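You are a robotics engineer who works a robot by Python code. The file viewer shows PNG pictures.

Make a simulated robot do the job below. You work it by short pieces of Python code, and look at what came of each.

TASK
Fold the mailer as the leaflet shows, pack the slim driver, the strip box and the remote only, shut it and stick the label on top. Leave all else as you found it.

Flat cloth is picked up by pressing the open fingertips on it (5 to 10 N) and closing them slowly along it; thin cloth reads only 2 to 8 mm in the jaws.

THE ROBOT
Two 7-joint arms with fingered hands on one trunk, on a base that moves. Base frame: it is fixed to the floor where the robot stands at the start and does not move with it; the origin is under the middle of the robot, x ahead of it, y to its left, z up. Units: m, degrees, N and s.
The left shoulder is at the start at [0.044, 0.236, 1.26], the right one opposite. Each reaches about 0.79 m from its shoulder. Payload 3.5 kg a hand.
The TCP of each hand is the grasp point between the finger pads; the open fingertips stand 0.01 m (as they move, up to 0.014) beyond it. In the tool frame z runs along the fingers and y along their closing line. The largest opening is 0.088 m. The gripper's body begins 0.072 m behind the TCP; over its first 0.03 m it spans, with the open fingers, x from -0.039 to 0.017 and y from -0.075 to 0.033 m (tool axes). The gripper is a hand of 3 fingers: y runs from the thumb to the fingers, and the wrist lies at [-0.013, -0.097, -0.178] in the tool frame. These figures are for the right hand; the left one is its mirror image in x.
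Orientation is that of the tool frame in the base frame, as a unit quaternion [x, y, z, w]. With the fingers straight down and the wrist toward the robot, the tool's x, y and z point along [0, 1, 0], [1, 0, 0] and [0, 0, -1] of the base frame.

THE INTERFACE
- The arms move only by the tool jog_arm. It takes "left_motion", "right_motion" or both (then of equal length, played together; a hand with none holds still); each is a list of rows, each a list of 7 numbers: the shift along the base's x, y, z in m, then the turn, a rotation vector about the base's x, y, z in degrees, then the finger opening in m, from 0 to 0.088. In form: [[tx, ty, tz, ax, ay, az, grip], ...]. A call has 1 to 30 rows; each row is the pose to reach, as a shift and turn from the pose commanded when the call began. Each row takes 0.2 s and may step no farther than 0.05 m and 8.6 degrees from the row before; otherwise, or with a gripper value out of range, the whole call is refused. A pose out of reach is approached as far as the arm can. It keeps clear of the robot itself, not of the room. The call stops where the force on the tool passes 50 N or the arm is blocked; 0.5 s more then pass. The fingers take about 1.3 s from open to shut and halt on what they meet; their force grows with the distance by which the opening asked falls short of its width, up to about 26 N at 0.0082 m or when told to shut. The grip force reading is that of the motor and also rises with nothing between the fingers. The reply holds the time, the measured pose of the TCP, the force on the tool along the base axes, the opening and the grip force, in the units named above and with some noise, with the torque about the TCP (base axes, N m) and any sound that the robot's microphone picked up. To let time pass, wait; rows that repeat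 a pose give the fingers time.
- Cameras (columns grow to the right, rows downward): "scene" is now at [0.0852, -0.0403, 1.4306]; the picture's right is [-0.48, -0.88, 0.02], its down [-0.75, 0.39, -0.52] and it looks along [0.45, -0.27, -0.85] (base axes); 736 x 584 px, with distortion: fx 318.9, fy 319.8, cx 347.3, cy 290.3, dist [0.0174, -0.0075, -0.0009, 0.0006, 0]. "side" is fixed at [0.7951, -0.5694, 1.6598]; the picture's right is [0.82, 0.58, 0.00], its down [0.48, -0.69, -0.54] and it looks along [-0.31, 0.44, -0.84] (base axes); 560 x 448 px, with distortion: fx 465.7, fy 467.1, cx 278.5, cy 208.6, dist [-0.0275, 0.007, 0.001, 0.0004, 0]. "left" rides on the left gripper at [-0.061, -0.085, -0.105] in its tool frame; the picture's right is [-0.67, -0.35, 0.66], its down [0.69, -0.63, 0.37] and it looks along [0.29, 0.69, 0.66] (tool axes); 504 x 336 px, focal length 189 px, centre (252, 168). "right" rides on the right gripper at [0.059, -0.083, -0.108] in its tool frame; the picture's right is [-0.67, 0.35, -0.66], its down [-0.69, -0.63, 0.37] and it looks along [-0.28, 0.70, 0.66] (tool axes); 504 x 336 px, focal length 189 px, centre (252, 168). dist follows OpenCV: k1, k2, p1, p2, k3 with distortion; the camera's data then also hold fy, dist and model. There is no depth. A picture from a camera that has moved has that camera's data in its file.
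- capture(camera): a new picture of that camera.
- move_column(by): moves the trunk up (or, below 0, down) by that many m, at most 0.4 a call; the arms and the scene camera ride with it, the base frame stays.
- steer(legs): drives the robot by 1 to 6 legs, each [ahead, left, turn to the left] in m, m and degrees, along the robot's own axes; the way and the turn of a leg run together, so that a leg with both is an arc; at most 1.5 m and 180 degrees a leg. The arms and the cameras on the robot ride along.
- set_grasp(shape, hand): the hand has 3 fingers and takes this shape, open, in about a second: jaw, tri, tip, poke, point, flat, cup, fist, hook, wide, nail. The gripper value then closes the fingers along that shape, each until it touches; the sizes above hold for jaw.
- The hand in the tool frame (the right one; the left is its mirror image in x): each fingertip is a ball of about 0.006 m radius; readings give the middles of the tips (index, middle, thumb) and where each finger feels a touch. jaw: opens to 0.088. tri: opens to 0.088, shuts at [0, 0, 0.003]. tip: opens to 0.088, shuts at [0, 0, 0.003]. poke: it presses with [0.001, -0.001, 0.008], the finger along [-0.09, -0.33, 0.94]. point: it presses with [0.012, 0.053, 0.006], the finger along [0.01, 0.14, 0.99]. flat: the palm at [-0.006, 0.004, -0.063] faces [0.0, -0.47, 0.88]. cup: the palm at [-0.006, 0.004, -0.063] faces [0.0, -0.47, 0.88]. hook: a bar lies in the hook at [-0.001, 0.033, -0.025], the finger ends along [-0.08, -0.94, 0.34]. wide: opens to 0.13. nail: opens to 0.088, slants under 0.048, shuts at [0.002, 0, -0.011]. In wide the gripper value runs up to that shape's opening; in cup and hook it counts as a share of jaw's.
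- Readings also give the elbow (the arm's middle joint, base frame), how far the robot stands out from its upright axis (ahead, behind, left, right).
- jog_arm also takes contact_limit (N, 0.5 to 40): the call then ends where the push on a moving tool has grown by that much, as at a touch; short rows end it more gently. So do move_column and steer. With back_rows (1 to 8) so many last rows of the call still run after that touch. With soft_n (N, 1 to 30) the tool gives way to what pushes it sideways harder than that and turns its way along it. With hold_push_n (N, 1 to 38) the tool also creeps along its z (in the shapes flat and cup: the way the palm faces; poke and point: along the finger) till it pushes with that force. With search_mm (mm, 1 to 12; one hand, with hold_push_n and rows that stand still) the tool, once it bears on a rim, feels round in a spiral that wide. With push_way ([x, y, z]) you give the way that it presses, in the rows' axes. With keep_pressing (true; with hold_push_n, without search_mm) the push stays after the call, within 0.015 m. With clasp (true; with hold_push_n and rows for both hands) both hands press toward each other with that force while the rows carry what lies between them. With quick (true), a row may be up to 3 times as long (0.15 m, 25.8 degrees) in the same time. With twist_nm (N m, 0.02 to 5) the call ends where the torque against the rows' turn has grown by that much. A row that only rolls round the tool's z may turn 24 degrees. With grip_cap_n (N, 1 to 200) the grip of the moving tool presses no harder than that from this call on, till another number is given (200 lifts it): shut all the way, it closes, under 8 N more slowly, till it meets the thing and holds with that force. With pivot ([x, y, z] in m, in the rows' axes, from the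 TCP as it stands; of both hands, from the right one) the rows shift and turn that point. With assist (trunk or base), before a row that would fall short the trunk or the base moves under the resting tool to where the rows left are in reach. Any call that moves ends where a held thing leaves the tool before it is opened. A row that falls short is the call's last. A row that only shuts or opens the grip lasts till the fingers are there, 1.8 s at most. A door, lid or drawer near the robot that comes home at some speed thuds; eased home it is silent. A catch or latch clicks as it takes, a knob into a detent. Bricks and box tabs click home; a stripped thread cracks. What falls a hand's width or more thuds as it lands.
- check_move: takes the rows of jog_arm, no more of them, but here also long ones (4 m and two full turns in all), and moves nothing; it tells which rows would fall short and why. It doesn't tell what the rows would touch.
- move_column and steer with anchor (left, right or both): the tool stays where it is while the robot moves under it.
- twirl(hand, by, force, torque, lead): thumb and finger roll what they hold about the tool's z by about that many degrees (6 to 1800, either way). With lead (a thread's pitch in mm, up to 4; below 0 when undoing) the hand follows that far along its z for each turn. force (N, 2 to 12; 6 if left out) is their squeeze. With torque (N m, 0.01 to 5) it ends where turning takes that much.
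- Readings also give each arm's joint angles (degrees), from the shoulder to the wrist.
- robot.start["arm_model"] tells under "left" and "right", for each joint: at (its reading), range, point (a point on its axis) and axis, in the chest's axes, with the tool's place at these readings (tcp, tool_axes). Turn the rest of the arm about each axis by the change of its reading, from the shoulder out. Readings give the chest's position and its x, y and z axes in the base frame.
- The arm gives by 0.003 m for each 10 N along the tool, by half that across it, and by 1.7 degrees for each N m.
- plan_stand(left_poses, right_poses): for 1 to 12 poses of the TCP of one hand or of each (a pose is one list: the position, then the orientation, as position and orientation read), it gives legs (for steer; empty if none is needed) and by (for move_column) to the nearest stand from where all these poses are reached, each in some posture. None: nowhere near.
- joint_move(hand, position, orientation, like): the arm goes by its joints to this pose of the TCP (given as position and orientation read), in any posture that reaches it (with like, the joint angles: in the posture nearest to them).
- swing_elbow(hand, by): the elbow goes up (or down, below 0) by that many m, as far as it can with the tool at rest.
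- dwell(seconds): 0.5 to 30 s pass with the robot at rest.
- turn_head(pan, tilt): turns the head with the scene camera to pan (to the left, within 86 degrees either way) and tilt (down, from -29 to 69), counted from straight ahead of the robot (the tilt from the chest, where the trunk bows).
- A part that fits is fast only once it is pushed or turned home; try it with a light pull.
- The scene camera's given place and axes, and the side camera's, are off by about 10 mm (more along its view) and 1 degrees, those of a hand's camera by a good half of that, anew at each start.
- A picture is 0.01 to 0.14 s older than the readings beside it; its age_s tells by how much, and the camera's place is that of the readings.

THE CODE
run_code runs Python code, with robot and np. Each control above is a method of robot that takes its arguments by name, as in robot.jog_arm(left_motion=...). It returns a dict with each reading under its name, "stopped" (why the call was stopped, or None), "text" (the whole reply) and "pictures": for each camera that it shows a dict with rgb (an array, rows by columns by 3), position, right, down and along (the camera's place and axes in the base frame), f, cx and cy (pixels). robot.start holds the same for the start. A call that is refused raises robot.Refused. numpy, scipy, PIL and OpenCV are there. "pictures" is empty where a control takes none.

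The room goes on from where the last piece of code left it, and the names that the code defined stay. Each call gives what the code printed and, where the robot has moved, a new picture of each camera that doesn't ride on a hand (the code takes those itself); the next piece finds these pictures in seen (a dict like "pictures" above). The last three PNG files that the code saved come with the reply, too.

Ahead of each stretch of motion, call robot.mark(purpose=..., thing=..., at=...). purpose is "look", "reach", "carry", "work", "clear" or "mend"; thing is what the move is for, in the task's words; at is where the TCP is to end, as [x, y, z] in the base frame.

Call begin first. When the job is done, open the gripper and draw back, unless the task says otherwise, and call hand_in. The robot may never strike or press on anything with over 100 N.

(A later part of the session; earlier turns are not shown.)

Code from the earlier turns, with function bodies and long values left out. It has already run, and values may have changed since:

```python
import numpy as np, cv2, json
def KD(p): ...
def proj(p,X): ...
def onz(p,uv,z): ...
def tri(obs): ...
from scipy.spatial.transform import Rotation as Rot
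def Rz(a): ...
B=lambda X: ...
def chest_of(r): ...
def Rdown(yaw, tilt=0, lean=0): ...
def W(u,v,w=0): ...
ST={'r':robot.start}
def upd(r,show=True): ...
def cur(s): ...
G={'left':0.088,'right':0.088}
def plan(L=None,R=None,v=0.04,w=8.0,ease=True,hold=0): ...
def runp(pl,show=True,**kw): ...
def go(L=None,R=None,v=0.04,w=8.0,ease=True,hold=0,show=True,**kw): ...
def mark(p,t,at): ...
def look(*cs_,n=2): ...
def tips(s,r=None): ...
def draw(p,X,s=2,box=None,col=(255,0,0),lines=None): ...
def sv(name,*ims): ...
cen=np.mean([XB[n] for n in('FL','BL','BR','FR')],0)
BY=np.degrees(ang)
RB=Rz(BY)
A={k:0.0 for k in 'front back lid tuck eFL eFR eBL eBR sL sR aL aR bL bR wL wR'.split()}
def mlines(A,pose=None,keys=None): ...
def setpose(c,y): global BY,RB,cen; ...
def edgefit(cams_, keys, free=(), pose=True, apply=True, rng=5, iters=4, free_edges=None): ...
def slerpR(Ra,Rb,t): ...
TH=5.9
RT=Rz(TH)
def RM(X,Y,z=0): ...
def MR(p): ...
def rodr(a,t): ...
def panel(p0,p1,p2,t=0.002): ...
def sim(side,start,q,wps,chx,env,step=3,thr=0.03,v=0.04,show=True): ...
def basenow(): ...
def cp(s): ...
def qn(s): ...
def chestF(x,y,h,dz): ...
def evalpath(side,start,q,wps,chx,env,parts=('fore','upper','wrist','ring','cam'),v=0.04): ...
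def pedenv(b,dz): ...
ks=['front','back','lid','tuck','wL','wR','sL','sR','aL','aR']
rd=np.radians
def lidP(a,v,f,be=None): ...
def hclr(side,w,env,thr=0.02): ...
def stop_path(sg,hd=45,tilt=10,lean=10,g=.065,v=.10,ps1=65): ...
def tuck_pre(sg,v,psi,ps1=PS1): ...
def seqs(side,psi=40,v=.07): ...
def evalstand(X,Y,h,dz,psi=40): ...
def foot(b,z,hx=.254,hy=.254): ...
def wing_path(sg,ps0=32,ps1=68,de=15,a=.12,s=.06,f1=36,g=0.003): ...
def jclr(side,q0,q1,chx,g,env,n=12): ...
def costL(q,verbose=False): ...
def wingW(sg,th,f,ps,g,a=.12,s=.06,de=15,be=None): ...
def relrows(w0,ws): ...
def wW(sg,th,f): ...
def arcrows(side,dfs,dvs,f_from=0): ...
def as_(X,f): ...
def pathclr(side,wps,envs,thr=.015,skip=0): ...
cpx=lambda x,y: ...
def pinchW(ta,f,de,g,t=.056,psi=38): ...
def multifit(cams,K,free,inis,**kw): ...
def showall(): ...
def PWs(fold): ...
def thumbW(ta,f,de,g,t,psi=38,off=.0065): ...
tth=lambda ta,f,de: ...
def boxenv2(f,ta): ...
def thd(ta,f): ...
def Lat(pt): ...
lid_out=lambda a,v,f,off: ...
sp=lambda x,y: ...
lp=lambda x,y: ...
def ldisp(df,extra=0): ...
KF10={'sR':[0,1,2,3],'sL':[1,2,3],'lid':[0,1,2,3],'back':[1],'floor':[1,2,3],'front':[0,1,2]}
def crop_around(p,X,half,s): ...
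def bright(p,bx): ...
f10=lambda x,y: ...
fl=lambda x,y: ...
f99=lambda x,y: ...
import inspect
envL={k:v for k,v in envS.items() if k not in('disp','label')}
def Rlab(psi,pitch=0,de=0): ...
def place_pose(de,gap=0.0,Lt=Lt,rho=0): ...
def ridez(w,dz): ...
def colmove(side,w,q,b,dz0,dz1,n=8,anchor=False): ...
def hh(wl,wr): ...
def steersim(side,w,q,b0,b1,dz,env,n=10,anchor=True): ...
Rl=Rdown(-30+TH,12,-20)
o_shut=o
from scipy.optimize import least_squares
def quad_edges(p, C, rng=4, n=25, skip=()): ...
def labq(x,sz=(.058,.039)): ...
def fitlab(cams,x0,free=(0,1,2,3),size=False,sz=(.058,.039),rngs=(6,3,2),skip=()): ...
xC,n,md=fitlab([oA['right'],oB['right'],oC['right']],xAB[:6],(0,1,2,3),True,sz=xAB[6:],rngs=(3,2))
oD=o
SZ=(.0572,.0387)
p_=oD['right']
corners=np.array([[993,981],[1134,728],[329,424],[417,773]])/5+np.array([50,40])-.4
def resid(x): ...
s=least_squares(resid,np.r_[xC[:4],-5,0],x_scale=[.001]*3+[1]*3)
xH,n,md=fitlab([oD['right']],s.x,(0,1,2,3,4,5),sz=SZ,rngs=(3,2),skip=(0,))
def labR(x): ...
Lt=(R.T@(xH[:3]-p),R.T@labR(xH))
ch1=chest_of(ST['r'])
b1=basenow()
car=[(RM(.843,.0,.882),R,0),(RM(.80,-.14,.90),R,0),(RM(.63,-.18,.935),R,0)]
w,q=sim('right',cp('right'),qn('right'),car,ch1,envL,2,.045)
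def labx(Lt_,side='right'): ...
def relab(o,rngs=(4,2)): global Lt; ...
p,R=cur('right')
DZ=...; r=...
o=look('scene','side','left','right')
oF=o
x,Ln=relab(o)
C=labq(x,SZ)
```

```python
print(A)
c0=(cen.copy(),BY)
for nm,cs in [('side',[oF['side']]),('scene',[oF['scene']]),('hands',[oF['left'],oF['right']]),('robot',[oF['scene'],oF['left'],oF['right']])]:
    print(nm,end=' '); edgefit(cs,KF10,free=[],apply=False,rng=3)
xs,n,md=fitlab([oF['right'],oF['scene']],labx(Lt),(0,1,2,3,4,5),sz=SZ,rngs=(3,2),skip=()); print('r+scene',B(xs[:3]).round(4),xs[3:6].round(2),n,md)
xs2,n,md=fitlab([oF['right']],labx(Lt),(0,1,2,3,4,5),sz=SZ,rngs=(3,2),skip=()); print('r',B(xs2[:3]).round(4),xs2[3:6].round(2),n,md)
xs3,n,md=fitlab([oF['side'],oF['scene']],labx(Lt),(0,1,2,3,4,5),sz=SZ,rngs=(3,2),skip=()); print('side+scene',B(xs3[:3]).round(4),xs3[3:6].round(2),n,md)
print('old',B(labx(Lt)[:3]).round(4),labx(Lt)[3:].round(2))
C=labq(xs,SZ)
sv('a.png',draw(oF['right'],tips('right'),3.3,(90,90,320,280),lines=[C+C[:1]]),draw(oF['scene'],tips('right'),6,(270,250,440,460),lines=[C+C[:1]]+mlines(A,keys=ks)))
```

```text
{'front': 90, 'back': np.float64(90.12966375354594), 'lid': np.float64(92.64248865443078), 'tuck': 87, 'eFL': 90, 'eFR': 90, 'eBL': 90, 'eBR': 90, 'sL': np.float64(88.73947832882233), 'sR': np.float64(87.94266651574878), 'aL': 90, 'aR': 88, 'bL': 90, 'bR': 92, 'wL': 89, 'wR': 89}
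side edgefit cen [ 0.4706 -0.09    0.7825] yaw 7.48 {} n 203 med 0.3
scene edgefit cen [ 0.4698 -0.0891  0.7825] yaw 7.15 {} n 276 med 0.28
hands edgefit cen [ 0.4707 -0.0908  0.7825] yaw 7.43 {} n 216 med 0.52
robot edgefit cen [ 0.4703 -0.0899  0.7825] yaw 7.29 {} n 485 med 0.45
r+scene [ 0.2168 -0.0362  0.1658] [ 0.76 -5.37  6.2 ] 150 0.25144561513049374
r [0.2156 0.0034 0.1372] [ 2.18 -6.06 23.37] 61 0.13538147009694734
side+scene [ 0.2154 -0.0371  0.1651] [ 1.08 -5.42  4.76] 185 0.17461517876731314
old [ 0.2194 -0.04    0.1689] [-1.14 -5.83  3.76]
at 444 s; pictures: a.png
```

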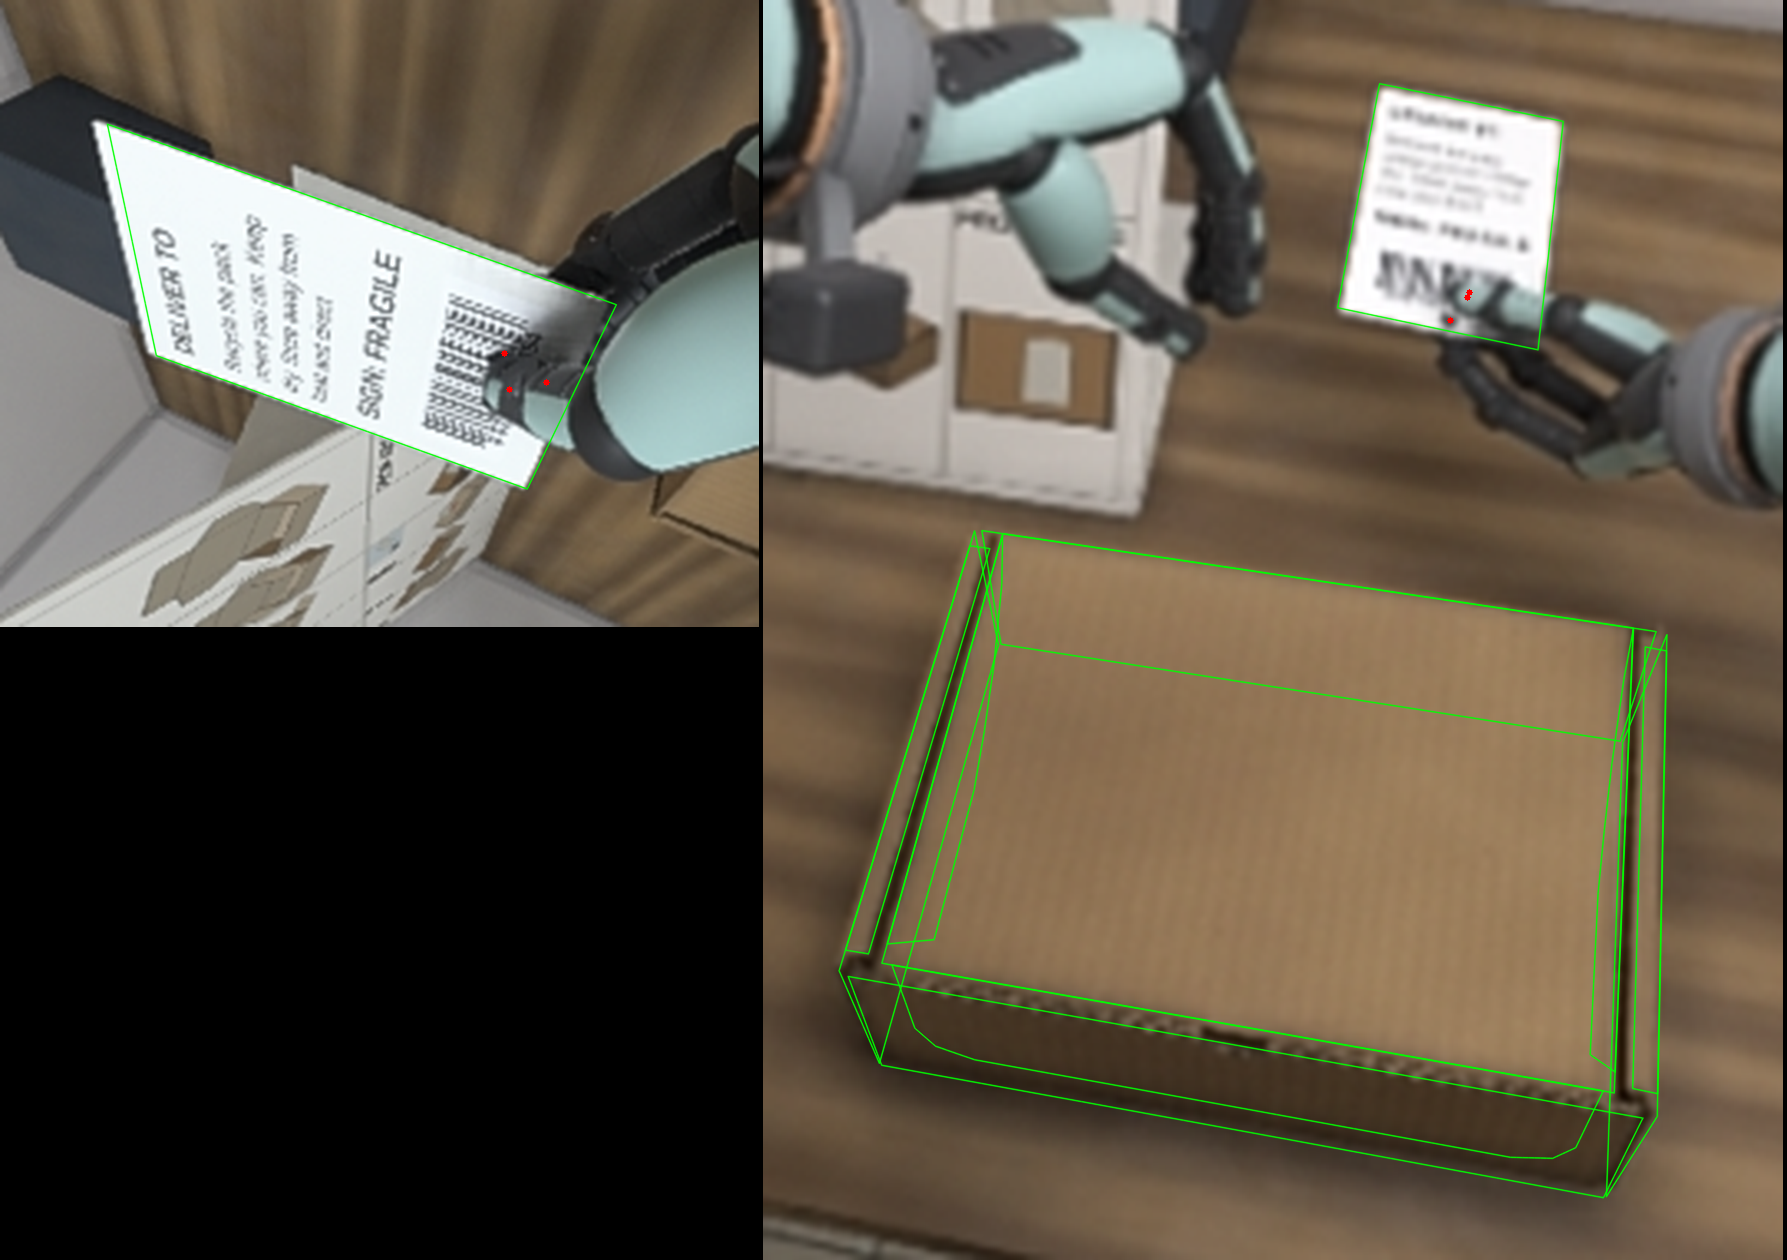

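```python
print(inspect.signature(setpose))
a_,ps_=edgefit([oF['scene'],oF['left'],oF['right'],oF['side']],KF10,free=['lid'],apply=False,rng=3); A.update(a_); setpose(*ps_)
PHI=180-A['back']-A['lid']; print(PHI)
def lidw(u): return .0875+.0015+(.088-u)*np.tan(rd(PHI))
p,R=cur('right'); Lt=(R.T@(xs3[:3]-p),R.T@labR(xs3))
VT=-.019
def place_pose(de,gap=0.0,Lt_=None):
    Lt_=Lt_ or Lt; RLp=RB@rodr(np.array([0,1.,0]),rd(de))
    far=W(SZ[0],VT,lidw(SZ[0])+.0004+gap); c=far-RLp@np.array([SZ[0],0,0]); R=RLp@Lt_[1].T; return (c-R@Lt_[0],R,0.0)
envB={'lid':panel(lidP(0,-.1225,PHI),lidP(0,.1225,PHI),lidP(.172,-.1225,PHI),.0015),'sR':panel(W(-.088,-.1285,0),W(.088,-.1285,0),W(-.088,-.1285,.091),.005),'sL':panel(W(-.088,.1285,0),W(.088,.1285,0),W(-.088,.1285,.091),.005),'fr':panel(W(-.088,-.131,0),W(-.088,.131,0),W(-.088,-.131,.087),.0015)}
for de in (13,15,17):
    w=place_pose(de); print(de,B(w[0]).round(3),hclr('right',(w[0],w[1],.008),envB,.02))
mark('reach','label (to pin it on the lid)',W(.05,VT,.1))
r=robot.set_grasp(shape='poke',hand='left'); upd(r); print(np.round(r['left_fingertips'],4),r['left_width'])
o=look('scene','left'); sv('a.png',draw(o['left'],tips('left'),1.95),draw(o['scene'],tips('left'),6,(240,220,400,340)))
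```

```text
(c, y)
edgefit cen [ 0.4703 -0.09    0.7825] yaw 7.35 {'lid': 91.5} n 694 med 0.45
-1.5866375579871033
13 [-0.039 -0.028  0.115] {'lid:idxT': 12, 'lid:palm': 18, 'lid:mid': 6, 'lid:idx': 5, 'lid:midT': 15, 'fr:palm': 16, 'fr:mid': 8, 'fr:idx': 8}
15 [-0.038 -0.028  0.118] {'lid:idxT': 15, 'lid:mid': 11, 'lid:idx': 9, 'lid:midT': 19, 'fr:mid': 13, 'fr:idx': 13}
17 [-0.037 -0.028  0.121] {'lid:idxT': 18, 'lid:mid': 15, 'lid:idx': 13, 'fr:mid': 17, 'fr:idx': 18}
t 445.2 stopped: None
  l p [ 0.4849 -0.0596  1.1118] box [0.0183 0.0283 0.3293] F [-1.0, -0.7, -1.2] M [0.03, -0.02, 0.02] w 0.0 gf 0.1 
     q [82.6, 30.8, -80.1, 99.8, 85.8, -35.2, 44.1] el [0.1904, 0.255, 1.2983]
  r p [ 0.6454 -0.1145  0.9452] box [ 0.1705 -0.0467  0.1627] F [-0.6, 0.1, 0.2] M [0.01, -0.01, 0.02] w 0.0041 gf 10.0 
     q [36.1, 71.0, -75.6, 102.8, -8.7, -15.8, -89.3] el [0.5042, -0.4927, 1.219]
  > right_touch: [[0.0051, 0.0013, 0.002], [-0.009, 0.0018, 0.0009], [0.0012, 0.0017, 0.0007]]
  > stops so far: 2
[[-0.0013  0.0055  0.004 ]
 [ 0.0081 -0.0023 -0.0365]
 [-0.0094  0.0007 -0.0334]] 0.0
at 445 s; pictures: scene, side, a.png
```

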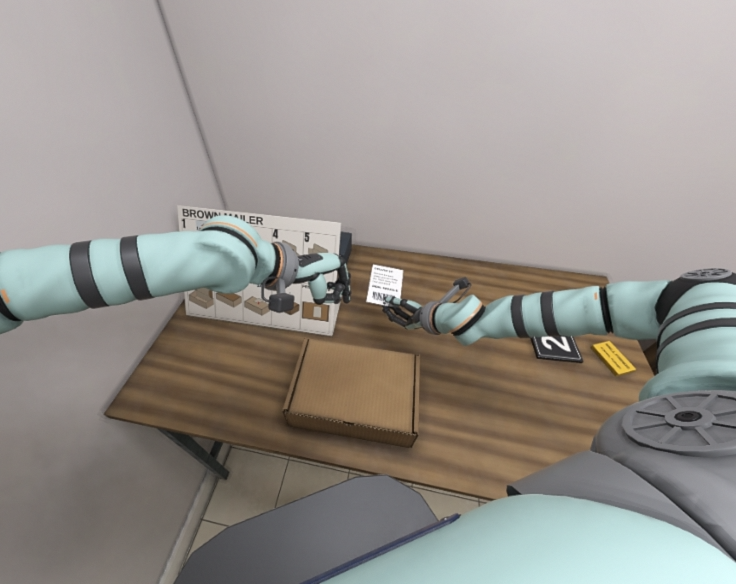

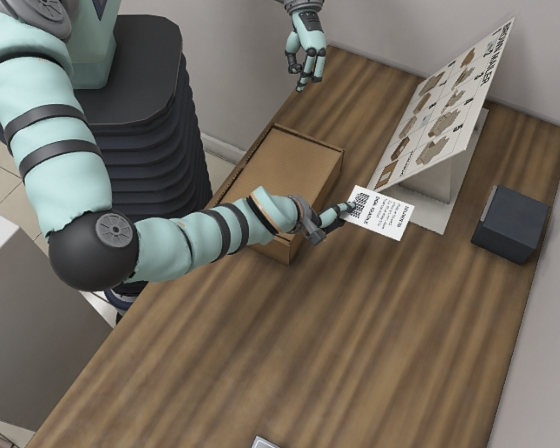

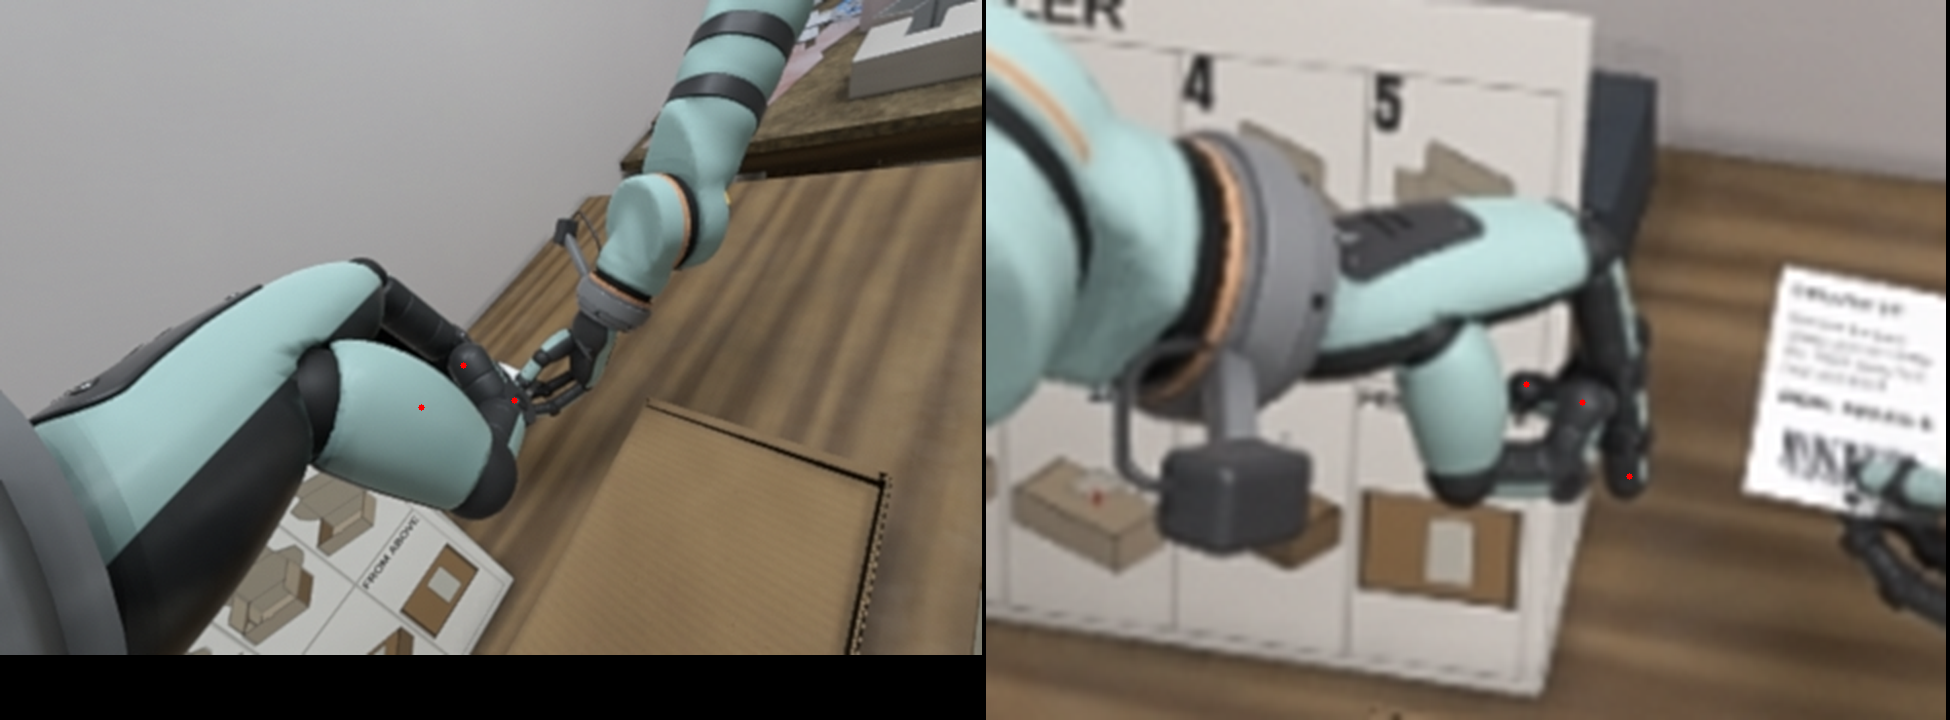

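```python
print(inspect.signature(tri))
G['left']=0.088
def ray(p,u):
    c=np.array(KD(p)[3]); X=onz(p,[u],c[2]-.2)[0]; d=X-c; return c,d/np.linalg.norm(d)
def tri2(obs):
    M=np.zeros((3,3)); b=np.zeros(3)
    for p,u in obs:
        c,d=ray(p,u); P_=np.eye(3)-np.outer(d,d); M+=P_; b+=P_@c
    return np.linalg.solve(M,b)
pL,RLc=cur('left')
kn=tri2([(o['scene'],(319.3,300.2)),(o['left'],(250,247))]); knT=RLc.T@(kn-pL); print('knuckle',knT.round(4))
dj=tri2([(o['scene'],(337,300.5)),(o['left'],(257,211))]); djT=RLc.T@(dj-pL); print('distal joint',djT.round(4))
TIP=np.array([-.0013,.0055,.004])
def pokepose(u,v,w,R): return (W(u,v,w+.006)-R@TIP,R,.088)   # w: height of the fingertip's underside
DE=15; wpl=place_pose(DE); upin=SZ[0]-.008; wpin=lidw(SZ[0])+.0008+.008*np.tan(rd(DE))
cL=wpl[0]+wpl[1]@Lt[0]; nL=(wpl[1]@Lt[1])[:,2]
ch2=chest_of(ST['r']); e2=dict(envL); e2.update(pedenv(basenow(),DZ))
for ori in [(-30,12,-20),(-30,3,-20),(-40,5,-15),(-40,0,-15),(-50,5,-10),(-30,0,-25),(-45,5,-20),(-35,-5,-20)]:
    Rp=Rdown(ori[0]+TH,*ori[1:]); pin=pokepose(upin,VT,wpin,Rp)
    hk=[round(float((pin[0]+Rp@t-cL)@nL-r_),3) for t,r_ in((knT,.012),(djT,.008))]
    pin0=(pin[0],pin[1],0.0); l0=(*cp('left')[:2],0.0)
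    wl,ql,i2=evalpath('left',l0,qn('left'),[(pin[0]+[0,0,.035],Rp,0),pin0],ch2,e2)
    wl2,ql2,i3=evalpath('left',wl,ql,[(pokepose(u,v,.088,Rp)[0],Rp,0) for u,v in((.045,-.048),(-.045,-.048),(-.045,.01),(.045,.01))],ch2,e2)
    print(ori,hk,np.round(ql),i2,hh(pin0,wpl),'| wipe',i3['jm'],i3['miss'],i3['clr'])
a=o_shut['side']['rgb'].astype(float); b=oF['side']['rgb'].astype(float)
sv('a.png',draw(o_shut['side'],None,9,(240,110,350,200)),draw(oF['side'],None,9,(240,110,350,200)))
```

```text
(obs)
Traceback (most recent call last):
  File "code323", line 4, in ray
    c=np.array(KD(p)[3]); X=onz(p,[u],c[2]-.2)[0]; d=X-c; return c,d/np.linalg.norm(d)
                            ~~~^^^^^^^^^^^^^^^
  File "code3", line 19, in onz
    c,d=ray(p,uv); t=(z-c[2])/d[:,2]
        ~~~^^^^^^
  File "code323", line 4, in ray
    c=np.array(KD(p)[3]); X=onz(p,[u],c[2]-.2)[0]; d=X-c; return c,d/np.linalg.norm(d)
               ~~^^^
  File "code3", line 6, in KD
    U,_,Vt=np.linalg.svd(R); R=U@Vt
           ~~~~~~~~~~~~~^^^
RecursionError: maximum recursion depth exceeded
at 445 s; pictures: none, as the robot has not moved
```

```python
def ray(p,uv):
    K,D,R,c=KD(p); uv=np.asarray(uv,float).reshape(-1,1,2)
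    n=cv2.undistortPoints(uv,K,D).reshape(-1,2); d=np.c_[n,np.ones(len(n))]@R
    return np.array(c),d/np.linalg.norm(d,axis=1)[:,None]
X=W(.01,.02,.09)
for c in ('scene','left'): print(onz(o[c],proj(o[c],np.array([X])),X[2])-X)
def tri2(obs):
    M=np.zeros((3,3)); b=np.zeros(3)
    for p,u in obs:
        c,d=ray(p,u); d=d[0]; P_=np.eye(3)-np.outer(d,d); M+=P_; b+=P_@c
    return np.linalg.solve(M,b)
pL,RLc=cur('left')
kn=tri2([(o['scene'],(319.3,300.2)),(o['left'],(250,247))]); knT=RLc.T@(kn-pL); print('knuckle',knT.round(4))
dj=tri2([(o['scene'],(337,300.5)),(o['left'],(257,211))]); djT=RLc.T@(dj-pL); print('distal joint',djT.round(4))
TIP=np.array([-.0013,.0055,.004])
def pokepose(u,v,w,R): return (W(u,v,w+.006)-R@TIP,R,.088)   # w: height of the fingertip's underside
DE=15; wpl=place_pose(DE); upin=SZ[0]-.008; wpin=lidw(SZ[0])+.0008+.008*np.tan(rd(DE))
cL=wpl[0]+wpl[1]@Lt[0]; nL=(wpl[1]@Lt[1])[:,2]
ch2=chest_of(ST['r']); e2=dict(envL); e2.update(pedenv(basenow(),DZ))
for ori in [(-30,12,-20),(-30,3,-20),(-40,5,-15),(-40,0,-15),(-50,5,-10),(-30,0,-25),(-45,5,-20),(-35,-5,-20)]:
    Rp=Rdown(ori[0]+TH,*ori[1:]); pin=pokepose(upin,VT,wpin,Rp)
    hk=[round(float((pin[0]+Rp@t-cL)@nL-r_),3) for t,r_ in((knT,.012),(djT,.008))]
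    pin0=(pin[0],pin[1],0.0); l0=(*cp('left')[:2],0.0)
    wl,ql,i2=evalpath('left',l0,qn('left'),[(pin[0]+[0,0,.035],Rp,0),pin0],ch2,e2)
    wl2,ql2,i3=evalpath('left',wl,ql,[(pokepose(u,v,.088,Rp)[0],Rp,0) for u,v in((.045,-.048),(-.045,-.048),(-.045,.01),(.045,.01))],ch2,e2)
    print(ori,hk,np.round(ql),i2,hh(pin0,wpl),'| wipe',i3['jm'],i3['miss'],i3['clr'])
sv('a.png',draw(o_shut['side'],None,9,(240,110,350,200)),draw(oF['side'],None,9,(240,110,350,200)))
```

```text
[[ 0. -0.  0.]]
[[ 0. -0.  0.]]
knuckle [-0.0102 -0.0386 -0.043 ]
distal joint [-0.0069 -0.0118 -0.0165]
(-30, 12, -20) [0.019, 0.01] [ 60.   5. -87.  59.  97. -18.  -2.] {'jm': 28, 'miss': 0.0, 'clr': (74, 'box:ring'), 'dq': 19, 'ez': (1.15, 1.27)} (54, 'th', 'thT') | wipe 19 0.0 (19, 'ped1:cam')
(-30, 3, -20) [0.028, 0.014] [ 63.   2. -86.  55.  97. -30.   7.] {'jm': 24, 'miss': 0.0, 'clr': (86, 'box:ring'), 'dq': 11, 'ez': (1.16, 1.27)} (57, 'th', 'thT') | wipe 22 0.0 (29, 'ped1:cam')
(-40, 5, -15) [0.028, 0.013] [ 62.   0. -83.  52. 104. -35. -10.] {'jm': 23, 'miss': 0.0, 'clr': (88, 'box:ring'), 'dq': 11, 'ez': (1.16, 1.27)} (59, 'th', 'thT') | wipe 21 0.0 (31, 'ped1:cam')
(-40, 0, -15) [0.032, 0.015] [ 65.  -2. -84.  48. 105. -40.  -6.] {'jm': 20, 'miss': 0.0, 'clr': (94, 'box:ring'), 'dq': 11, 'ez': (1.17, 1.28)} (60, 'th', 'thT') | wipe 18 0.0 (36, 'ped1:cam')
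(-50, 5, -10) [0.029, 0.014] [ 62.  -2. -80.  48. 108. -41. -24.] {'jm': 21, 'miss': 0.0, 'clr': (92, 'box:ring'), 'dq': 12, 'ez': (1.16, 1.28)} (61, 'th', 'thT') | wipe 19 0.0 (36, 'ped1:cam')
(-30, 0, -25) [0.031, 0.015] [ 62.  -1. -80.  48. 108. -38.  -1.] {'jm': 22, 'miss': 0.0, 'clr': (84, 'box:ring'), 'dq': 11, 'ez': (1.15, 1.27)} (60, 'th', 'thT') | wipe 20 0.0 (43, 'ped1:cam')
(-45, 5, -20) [0.029, 0.014] [ 60.  -5. -73.  38. 118. -48. -27.] {'jm': 17, 'miss': 0.0, 'clr': (84, 'box:ring'), 'dq': 14, 'ez': (1.15, 1.27)} (64, 'th', 'thT') | wipe 16 0.0 (50, 'ped1:cam')
(-35, -5, -20) [0.036, 0.017] [ 66.  -5. -83.  42. 110. -45.  -1.] {'jm': 18, 'miss': 0.0, 'clr': (95, 'box:ring'), 'dq': 13, 'ez': (1.17, 1.28)} (61, 'th', 'thT') | wipe 16 0.0 (47, 'ped1:cam')
at 445 s; pictures: a.png
```

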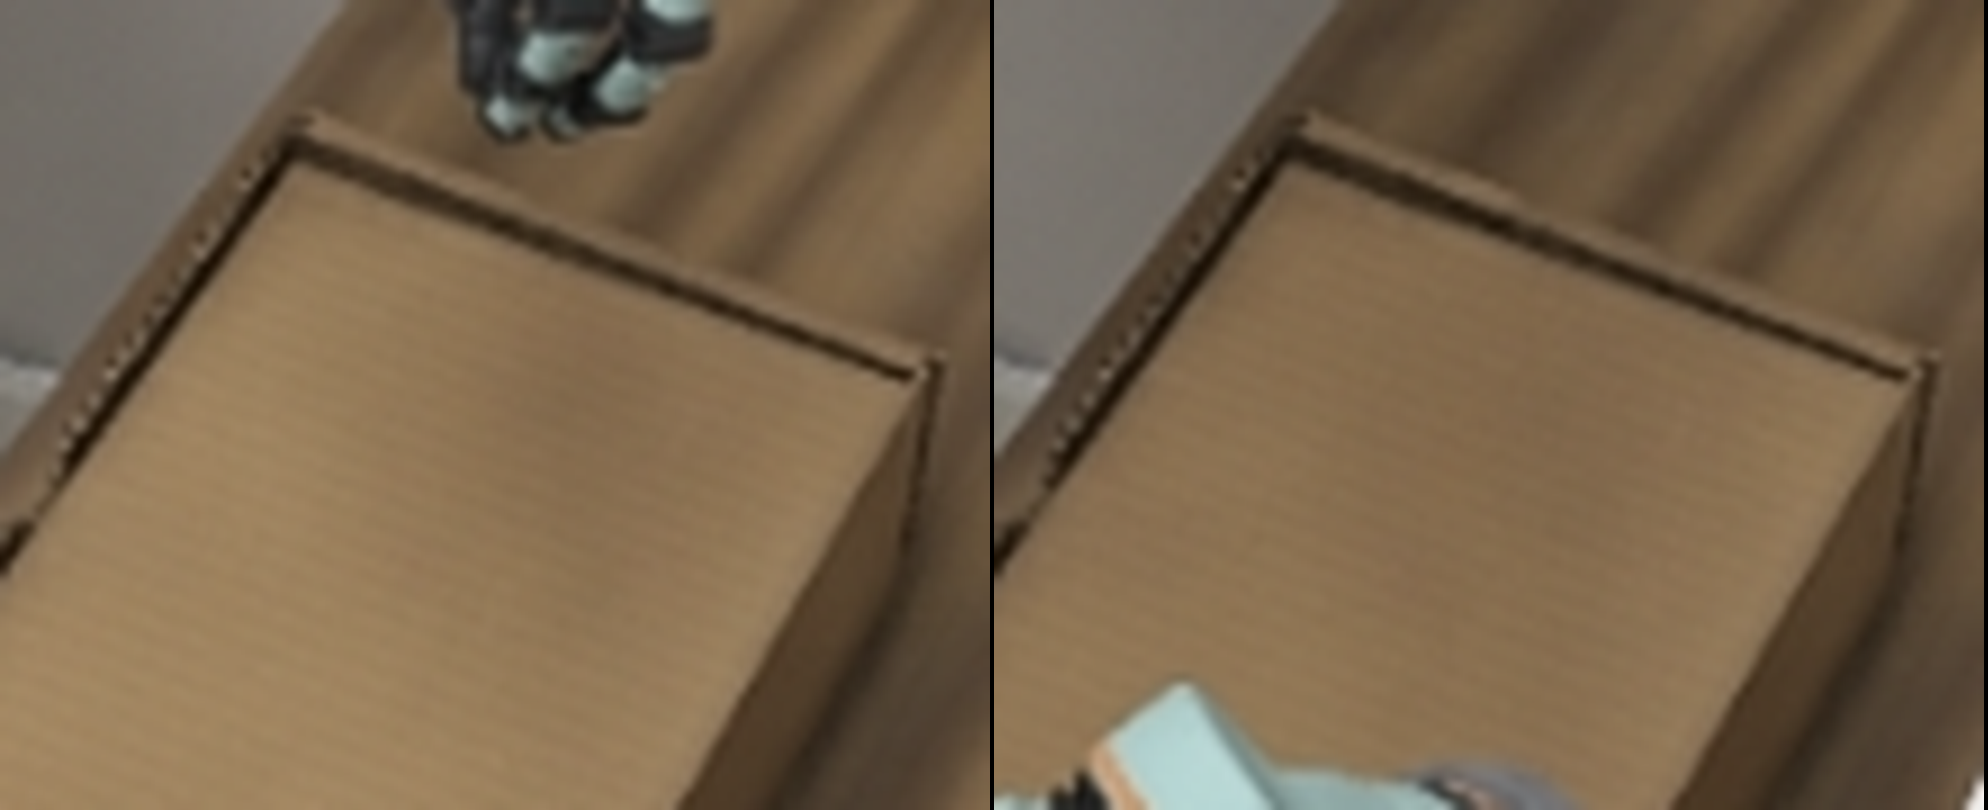

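```python
PHI=-2.3; A['lid']=180-A['back']-PHI
Rp=Rdown(-35+TH,2,-20)
wpre=place_pose(DE,.012); pin=pokepose(upin,VT,wpin,Rp); lpre=(pin[0]+[0,0,.04],Rp,.088)
w0=cp('right'); mid=(W(.06,-.036,.158),slerpR(w0[1],wpre[1],.5) if len(inspect.signature(slerpR).parameters)==3 else wpre[1],0.0)
pl=plan(L=[lpre],R=[mid,wpre],v=.03)
def labpts(w):
    g=np.array([[a*SZ[0],b*SZ[1],0] for a in np.linspace(-1,1,7) for b in np.linspace(-1,1,5)]); return w[0]+(Lt[0]+g@Lt[1].T)@w[1].T
bad=False
for a,b in zip(pl['left'],pl['right']):
    P_=labpts(b); dl=np.linalg.norm(P_-(a[0]+a[1]@TIP),axis=1).min()-.006; h_=hh((a[0],a[1],0),b); lw=B(P_)[:,2].min(); c_=hclr('right',b,envB,.02)
    print(B(b[0]).round(3),'tip-label %.3f'%dl,h_,'label low %.3f'%lw,c_); bad|=dl<.012 or h_[0]<20 or lw<.095
print(evalpath('right',w0,qn('right'),[mid,wpre],ch2,e2)[1:])
if not bad:
    mark('carry','label',place_pose(DE)[0])
    r=runp(pl)
    o=look('scene','side','left','right'); oG=o
    C=labq(labx(Lt),SZ); T=[W(a*SZ[0],VT+b*SZ[1],lidw(a*SZ[0])) for a,b in((-1,1),(-1,-1),(1,-1),(1,1),(-1,1))]
    sv('a.png',draw(o['left'],tips('left')[:1],1.95,lines=[C+C[:1],T]),draw(o['right'],tips('left')[:1],1.95,lines=[C+C[:1],T]))
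    sv('b.png',draw(o['scene'],tips('left')[:1],6.5,(280,320,430,450),lines=[C+C[:1],T]),draw(o['side'],tips('left')[:1],6.5,(200,110,350,270),lines=[C+C[:1],T]))
```

```text
[ 0.156 -0.045  0.162] tip-label 0.188 (154, 'idxT', 'ring') label low 0.155 {}
[ 0.129 -0.043  0.161] tip-label 0.151 (129, 'idxT', 'ring') label low 0.155 {}
[ 0.103 -0.04   0.16 ] tip-label 0.116 (106, 'idxT', 'palm') label low 0.153 {}
[ 0.076 -0.038  0.159] tip-label 0.083 (80, 'idxT', 'th') label low 0.148 {}
[ 0.05  -0.035  0.155] tip-label 0.059 (52, 'idxT', 'th') label low 0.140 {}
[ 0.025 -0.033  0.148] tip-label 0.047 (36, 'idxT', 'th') label low 0.129 {}
[-0.001 -0.031  0.14 ] tip-label 0.038 (35, 'thT', 'thT') label low 0.117 {}
[-0.027 -0.029  0.133] tip-label 0.031 (52, 'thT', 'thT') label low 0.105 {}
[-0.038 -0.028  0.13 ] tip-label 0.028 (62, 'th', 'thT') label low 0.100 {}
(array([ 33.1956,  67.5112, -88.1379, 128.5254,   8.1679, -41.0454, -84.4246]), {'jm': 15, 'miss': 0.0, 'clr': (68, 'ped3:ring'), 'dq': 6, 'ez': (1.2, 1.23)})
t 448.1 stopped: None
  l p [ 0.5199 -0.0967  0.9222] box [ 0.0483 -0.013   0.1397] F [0.1, -0.3, 0.2] M [0.02, 0.02, 0.02] w 0.0 gf 0.0 
     q [67.2, 4.7, -83.0, 60.0, 101.7, -37.4, 7.1] el [0.226, 0.1496, 1.1805]
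  r p [ 0.4362 -0.1234  0.9132] box [-0.0381 -0.0288  0.1307] F [-0.1, 0.0, 1.3] M [0.02, 0.02, 0.0] w 0.0033 gf 10.1 
     q [32.8, 67.7, -87.7, 129.5, 8.1, -42.2, -84.1] el [0.4924, -0.4951, 1.1977]
  > right_touch: [[0.0038, 0.0021, 0.0021], [-0.0098, 0.0025, 0.0021], [0.0011, 0.0012, 0.0018]]
  > left joints allow a turn about the tool's z of: [30.0, 0.0]
  > right joints allow a turn about the tool's z of: [340.0, -210.0]
  > stops so far: 2
at 448 s; pictures: scene, side, a.png, b.png
```

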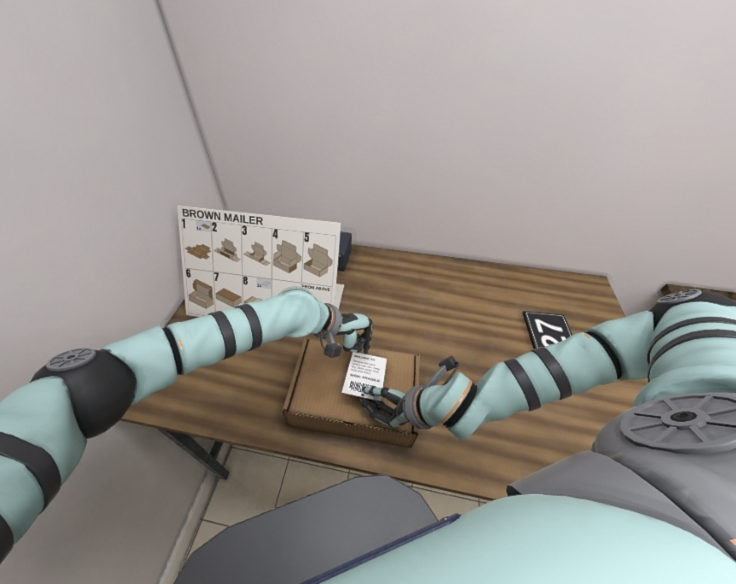

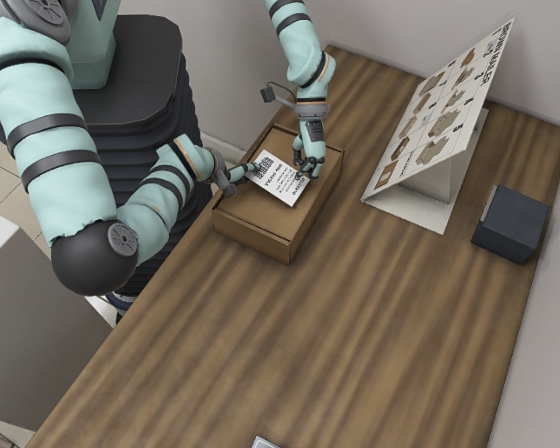

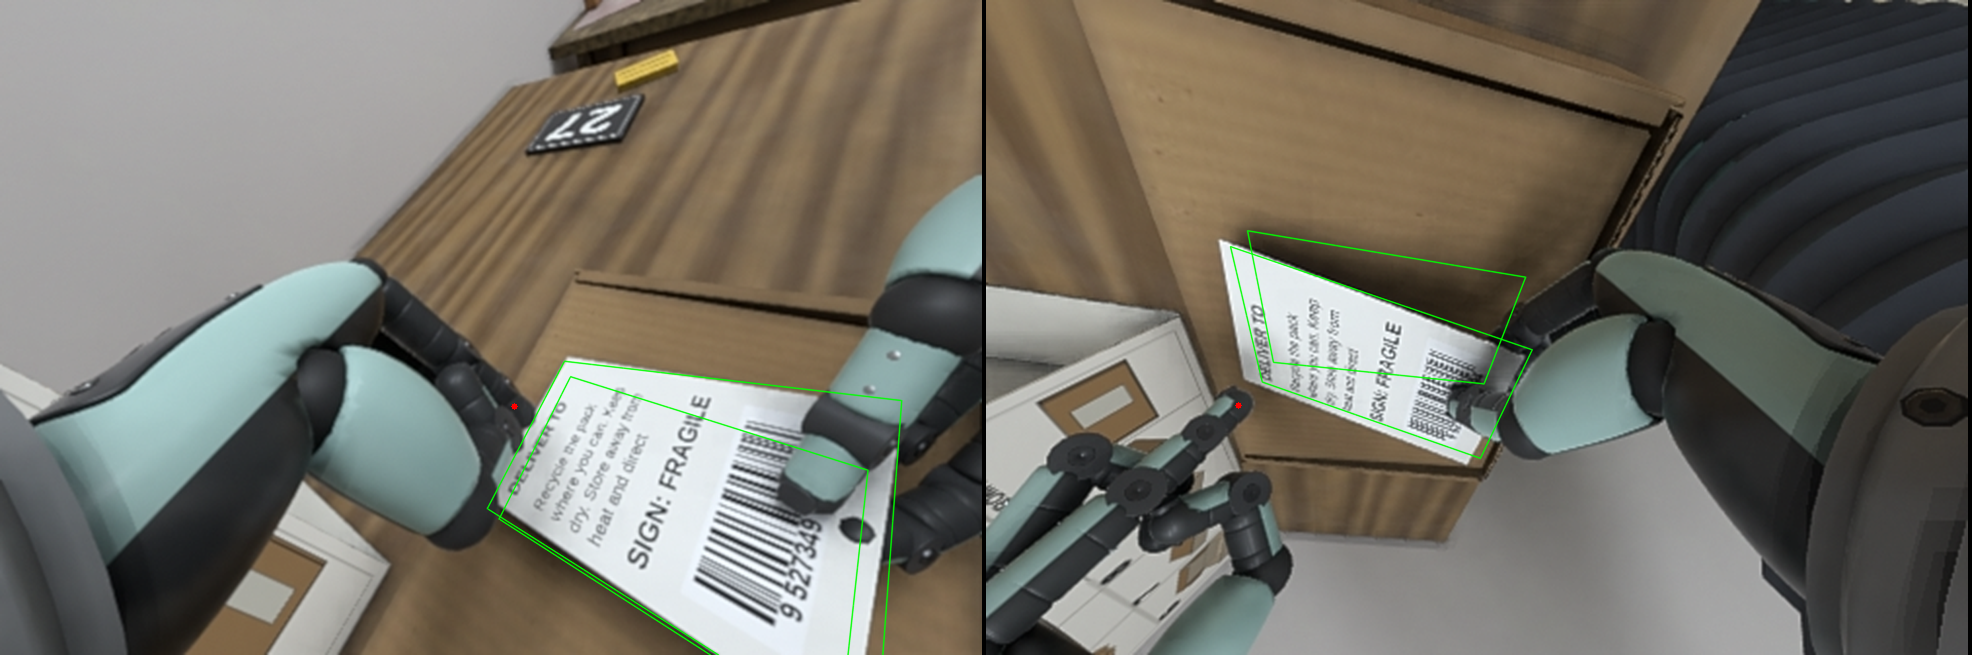

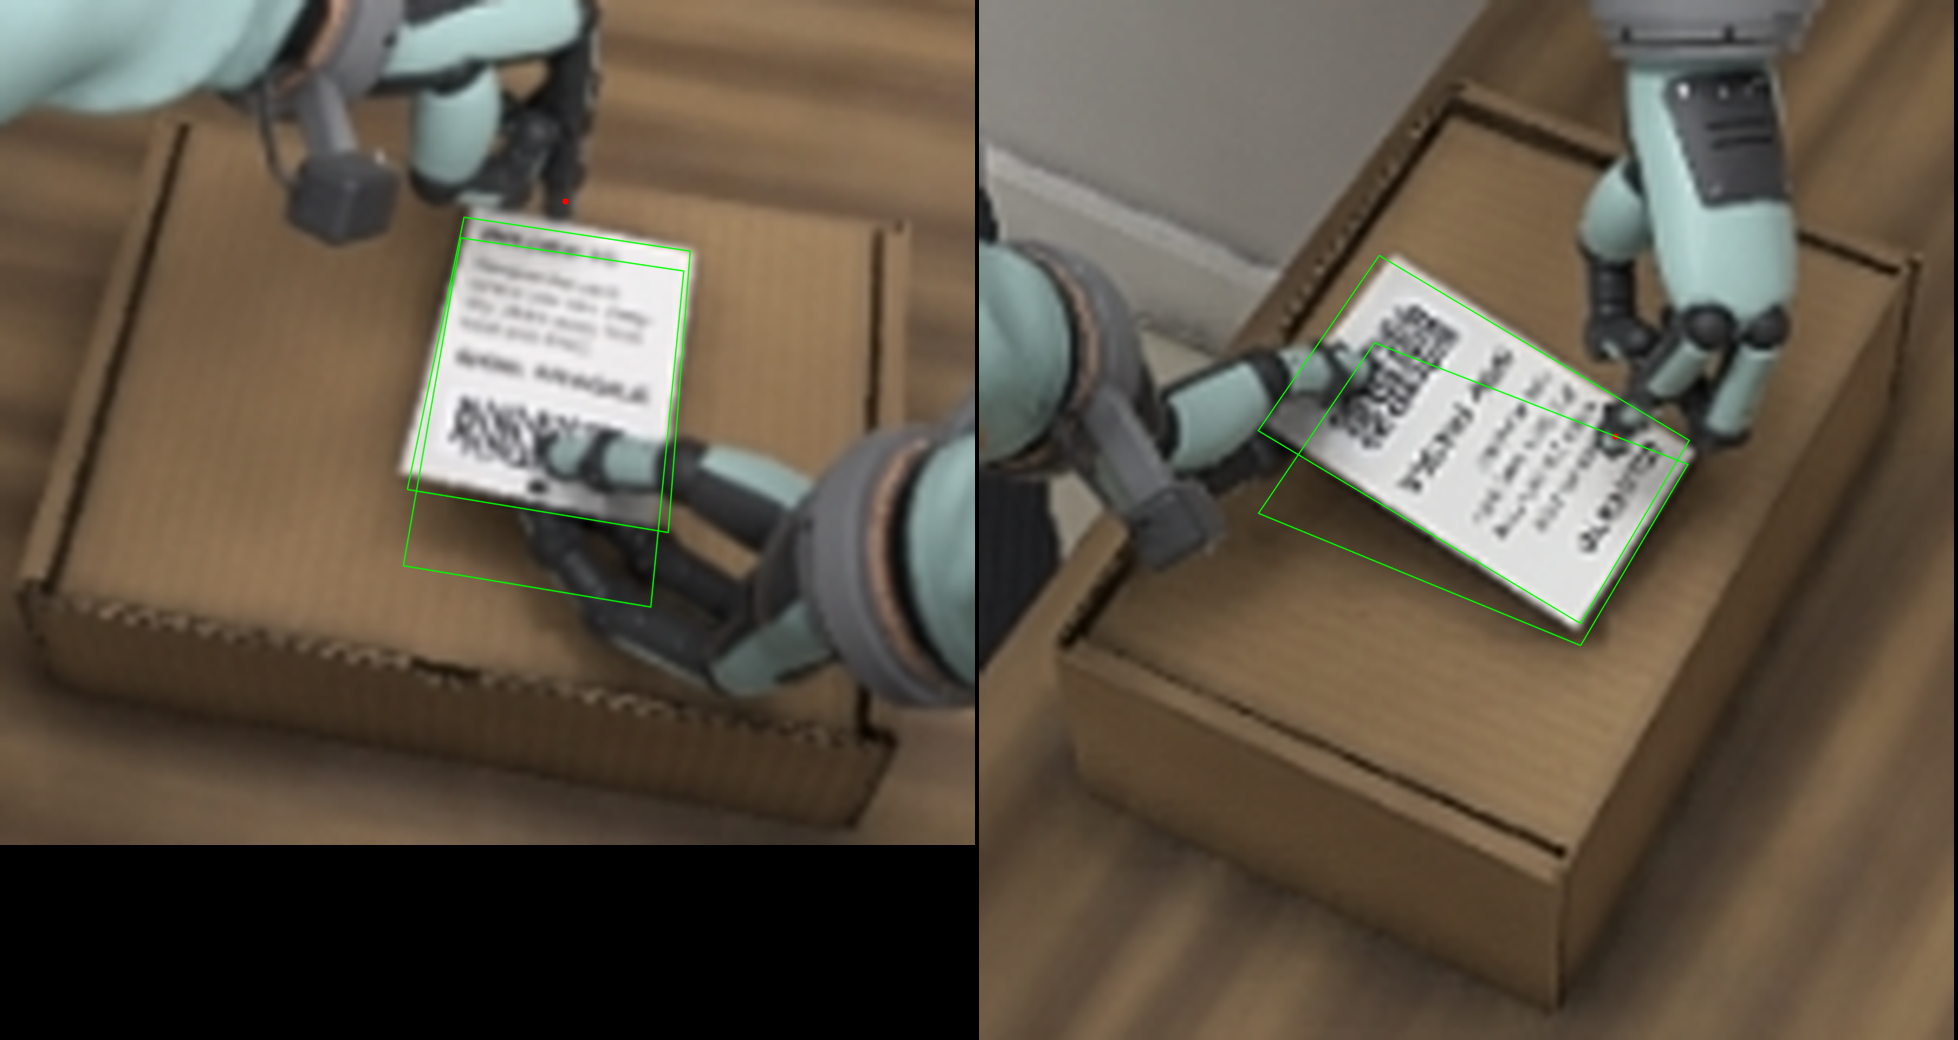

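```python
x0=labx(Lt); x0[:3]+=RB@np.array([.003,0,0])
def inbox(x):
    Rb=RB.T@labR(x); return B(x[:3]).round(4),'yaw %.1f pitch %.1f roll %.1f'%(np.degrees(np.arctan2(-Rb[0,1],Rb[1,1])),np.degrees(-np.arcsin(Rb[2,0])),np.degrees(np.arcsin(Rb[2,1]))),B(np.array(labq(x,SZ))).round(4).tolist()
fits={}
for nm,cs in [('all',['scene','side','left','right']),('fixed',['scene','side']),('hands',['left','right'])]:
    x,n,md=fitlab([oG[c] for c in cs],x0,(0,1,2,3,4,5),sz=SZ,rngs=(5,3,2)); fits[nm]=x; print(nm,*inbox(x),n,round(md,2))
for nm,cs in [('side',[oG['side']]),('scene',[oG['scene']]),('hands',[oG['left'],oG['right']])]:
    print(nm,end=' '); edgefit(cs,KF10,free=[],apply=False,rng=3)
print(cen,BY)
C=labq(fits['all'],SZ)
sv('a.png',draw(oG['left'],tips('left')[:1],1.95,lines=[C+C[:1]]+mlines(A,keys=ks)),draw(oG['right'],tips('left')[:1],1.95,lines=[C+C[:1]]+mlines(A,keys=ks)))
sv('b.png',draw(oG['scene'],tips('left')[:1],6.5,(280,320,430,450),lines=[C+C[:1]]+mlines(A,keys=ks)),draw(oG['side'],tips('left')[:1],6.5,(200,110,350,270),lines=[C+C[:1]]+mlines(A,keys=ks)))
```

```text
all [ 0.0037 -0.0197  0.1179] yaw -3.4 pitch 14.9 roll 1.6 [[-0.0492, 0.0218, 0.1337], [-0.0538, -0.0554, 0.1315], [0.0566, -0.0612, 0.1021], [0.0612, 0.0161, 0.1043]] 277 0.2
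fixed [ 0.0041 -0.0198  0.1165] yaw -2.9 pitch 14.8 roll 0.6 [[-0.0492, 0.0215, 0.1316], [-0.0531, -0.0558, 0.1308], [0.0574, -0.061, 0.1014], [0.0612, 0.0163, 0.1023]] 187 0.15
hands [ 0.0055 -0.0197  0.1176] yaw -3.3 pitch 14.8 roll 1.7 [[-0.0475, 0.0217, 0.1333], [-0.052, -0.0555, 0.1311], [0.0585, -0.0611, 0.1019], [0.063, 0.0161, 0.1042]] 95 0.11
side edgefit cen [ 0.4701 -0.0899  0.7825] yaw 7.39 {} n 252 med 0.28
scene edgefit cen [ 0.4696 -0.0893  0.7825] yaw 7.36 {} n 233 med 0.37
hands edgefit cen [ 0.4691 -0.0904  0.7825] yaw 7.58 {} n 180 med 0.51
[ 0.4703 -0.09    0.7825] 7.35190083792174
at 448 s; pictures: a.png, b.png
```

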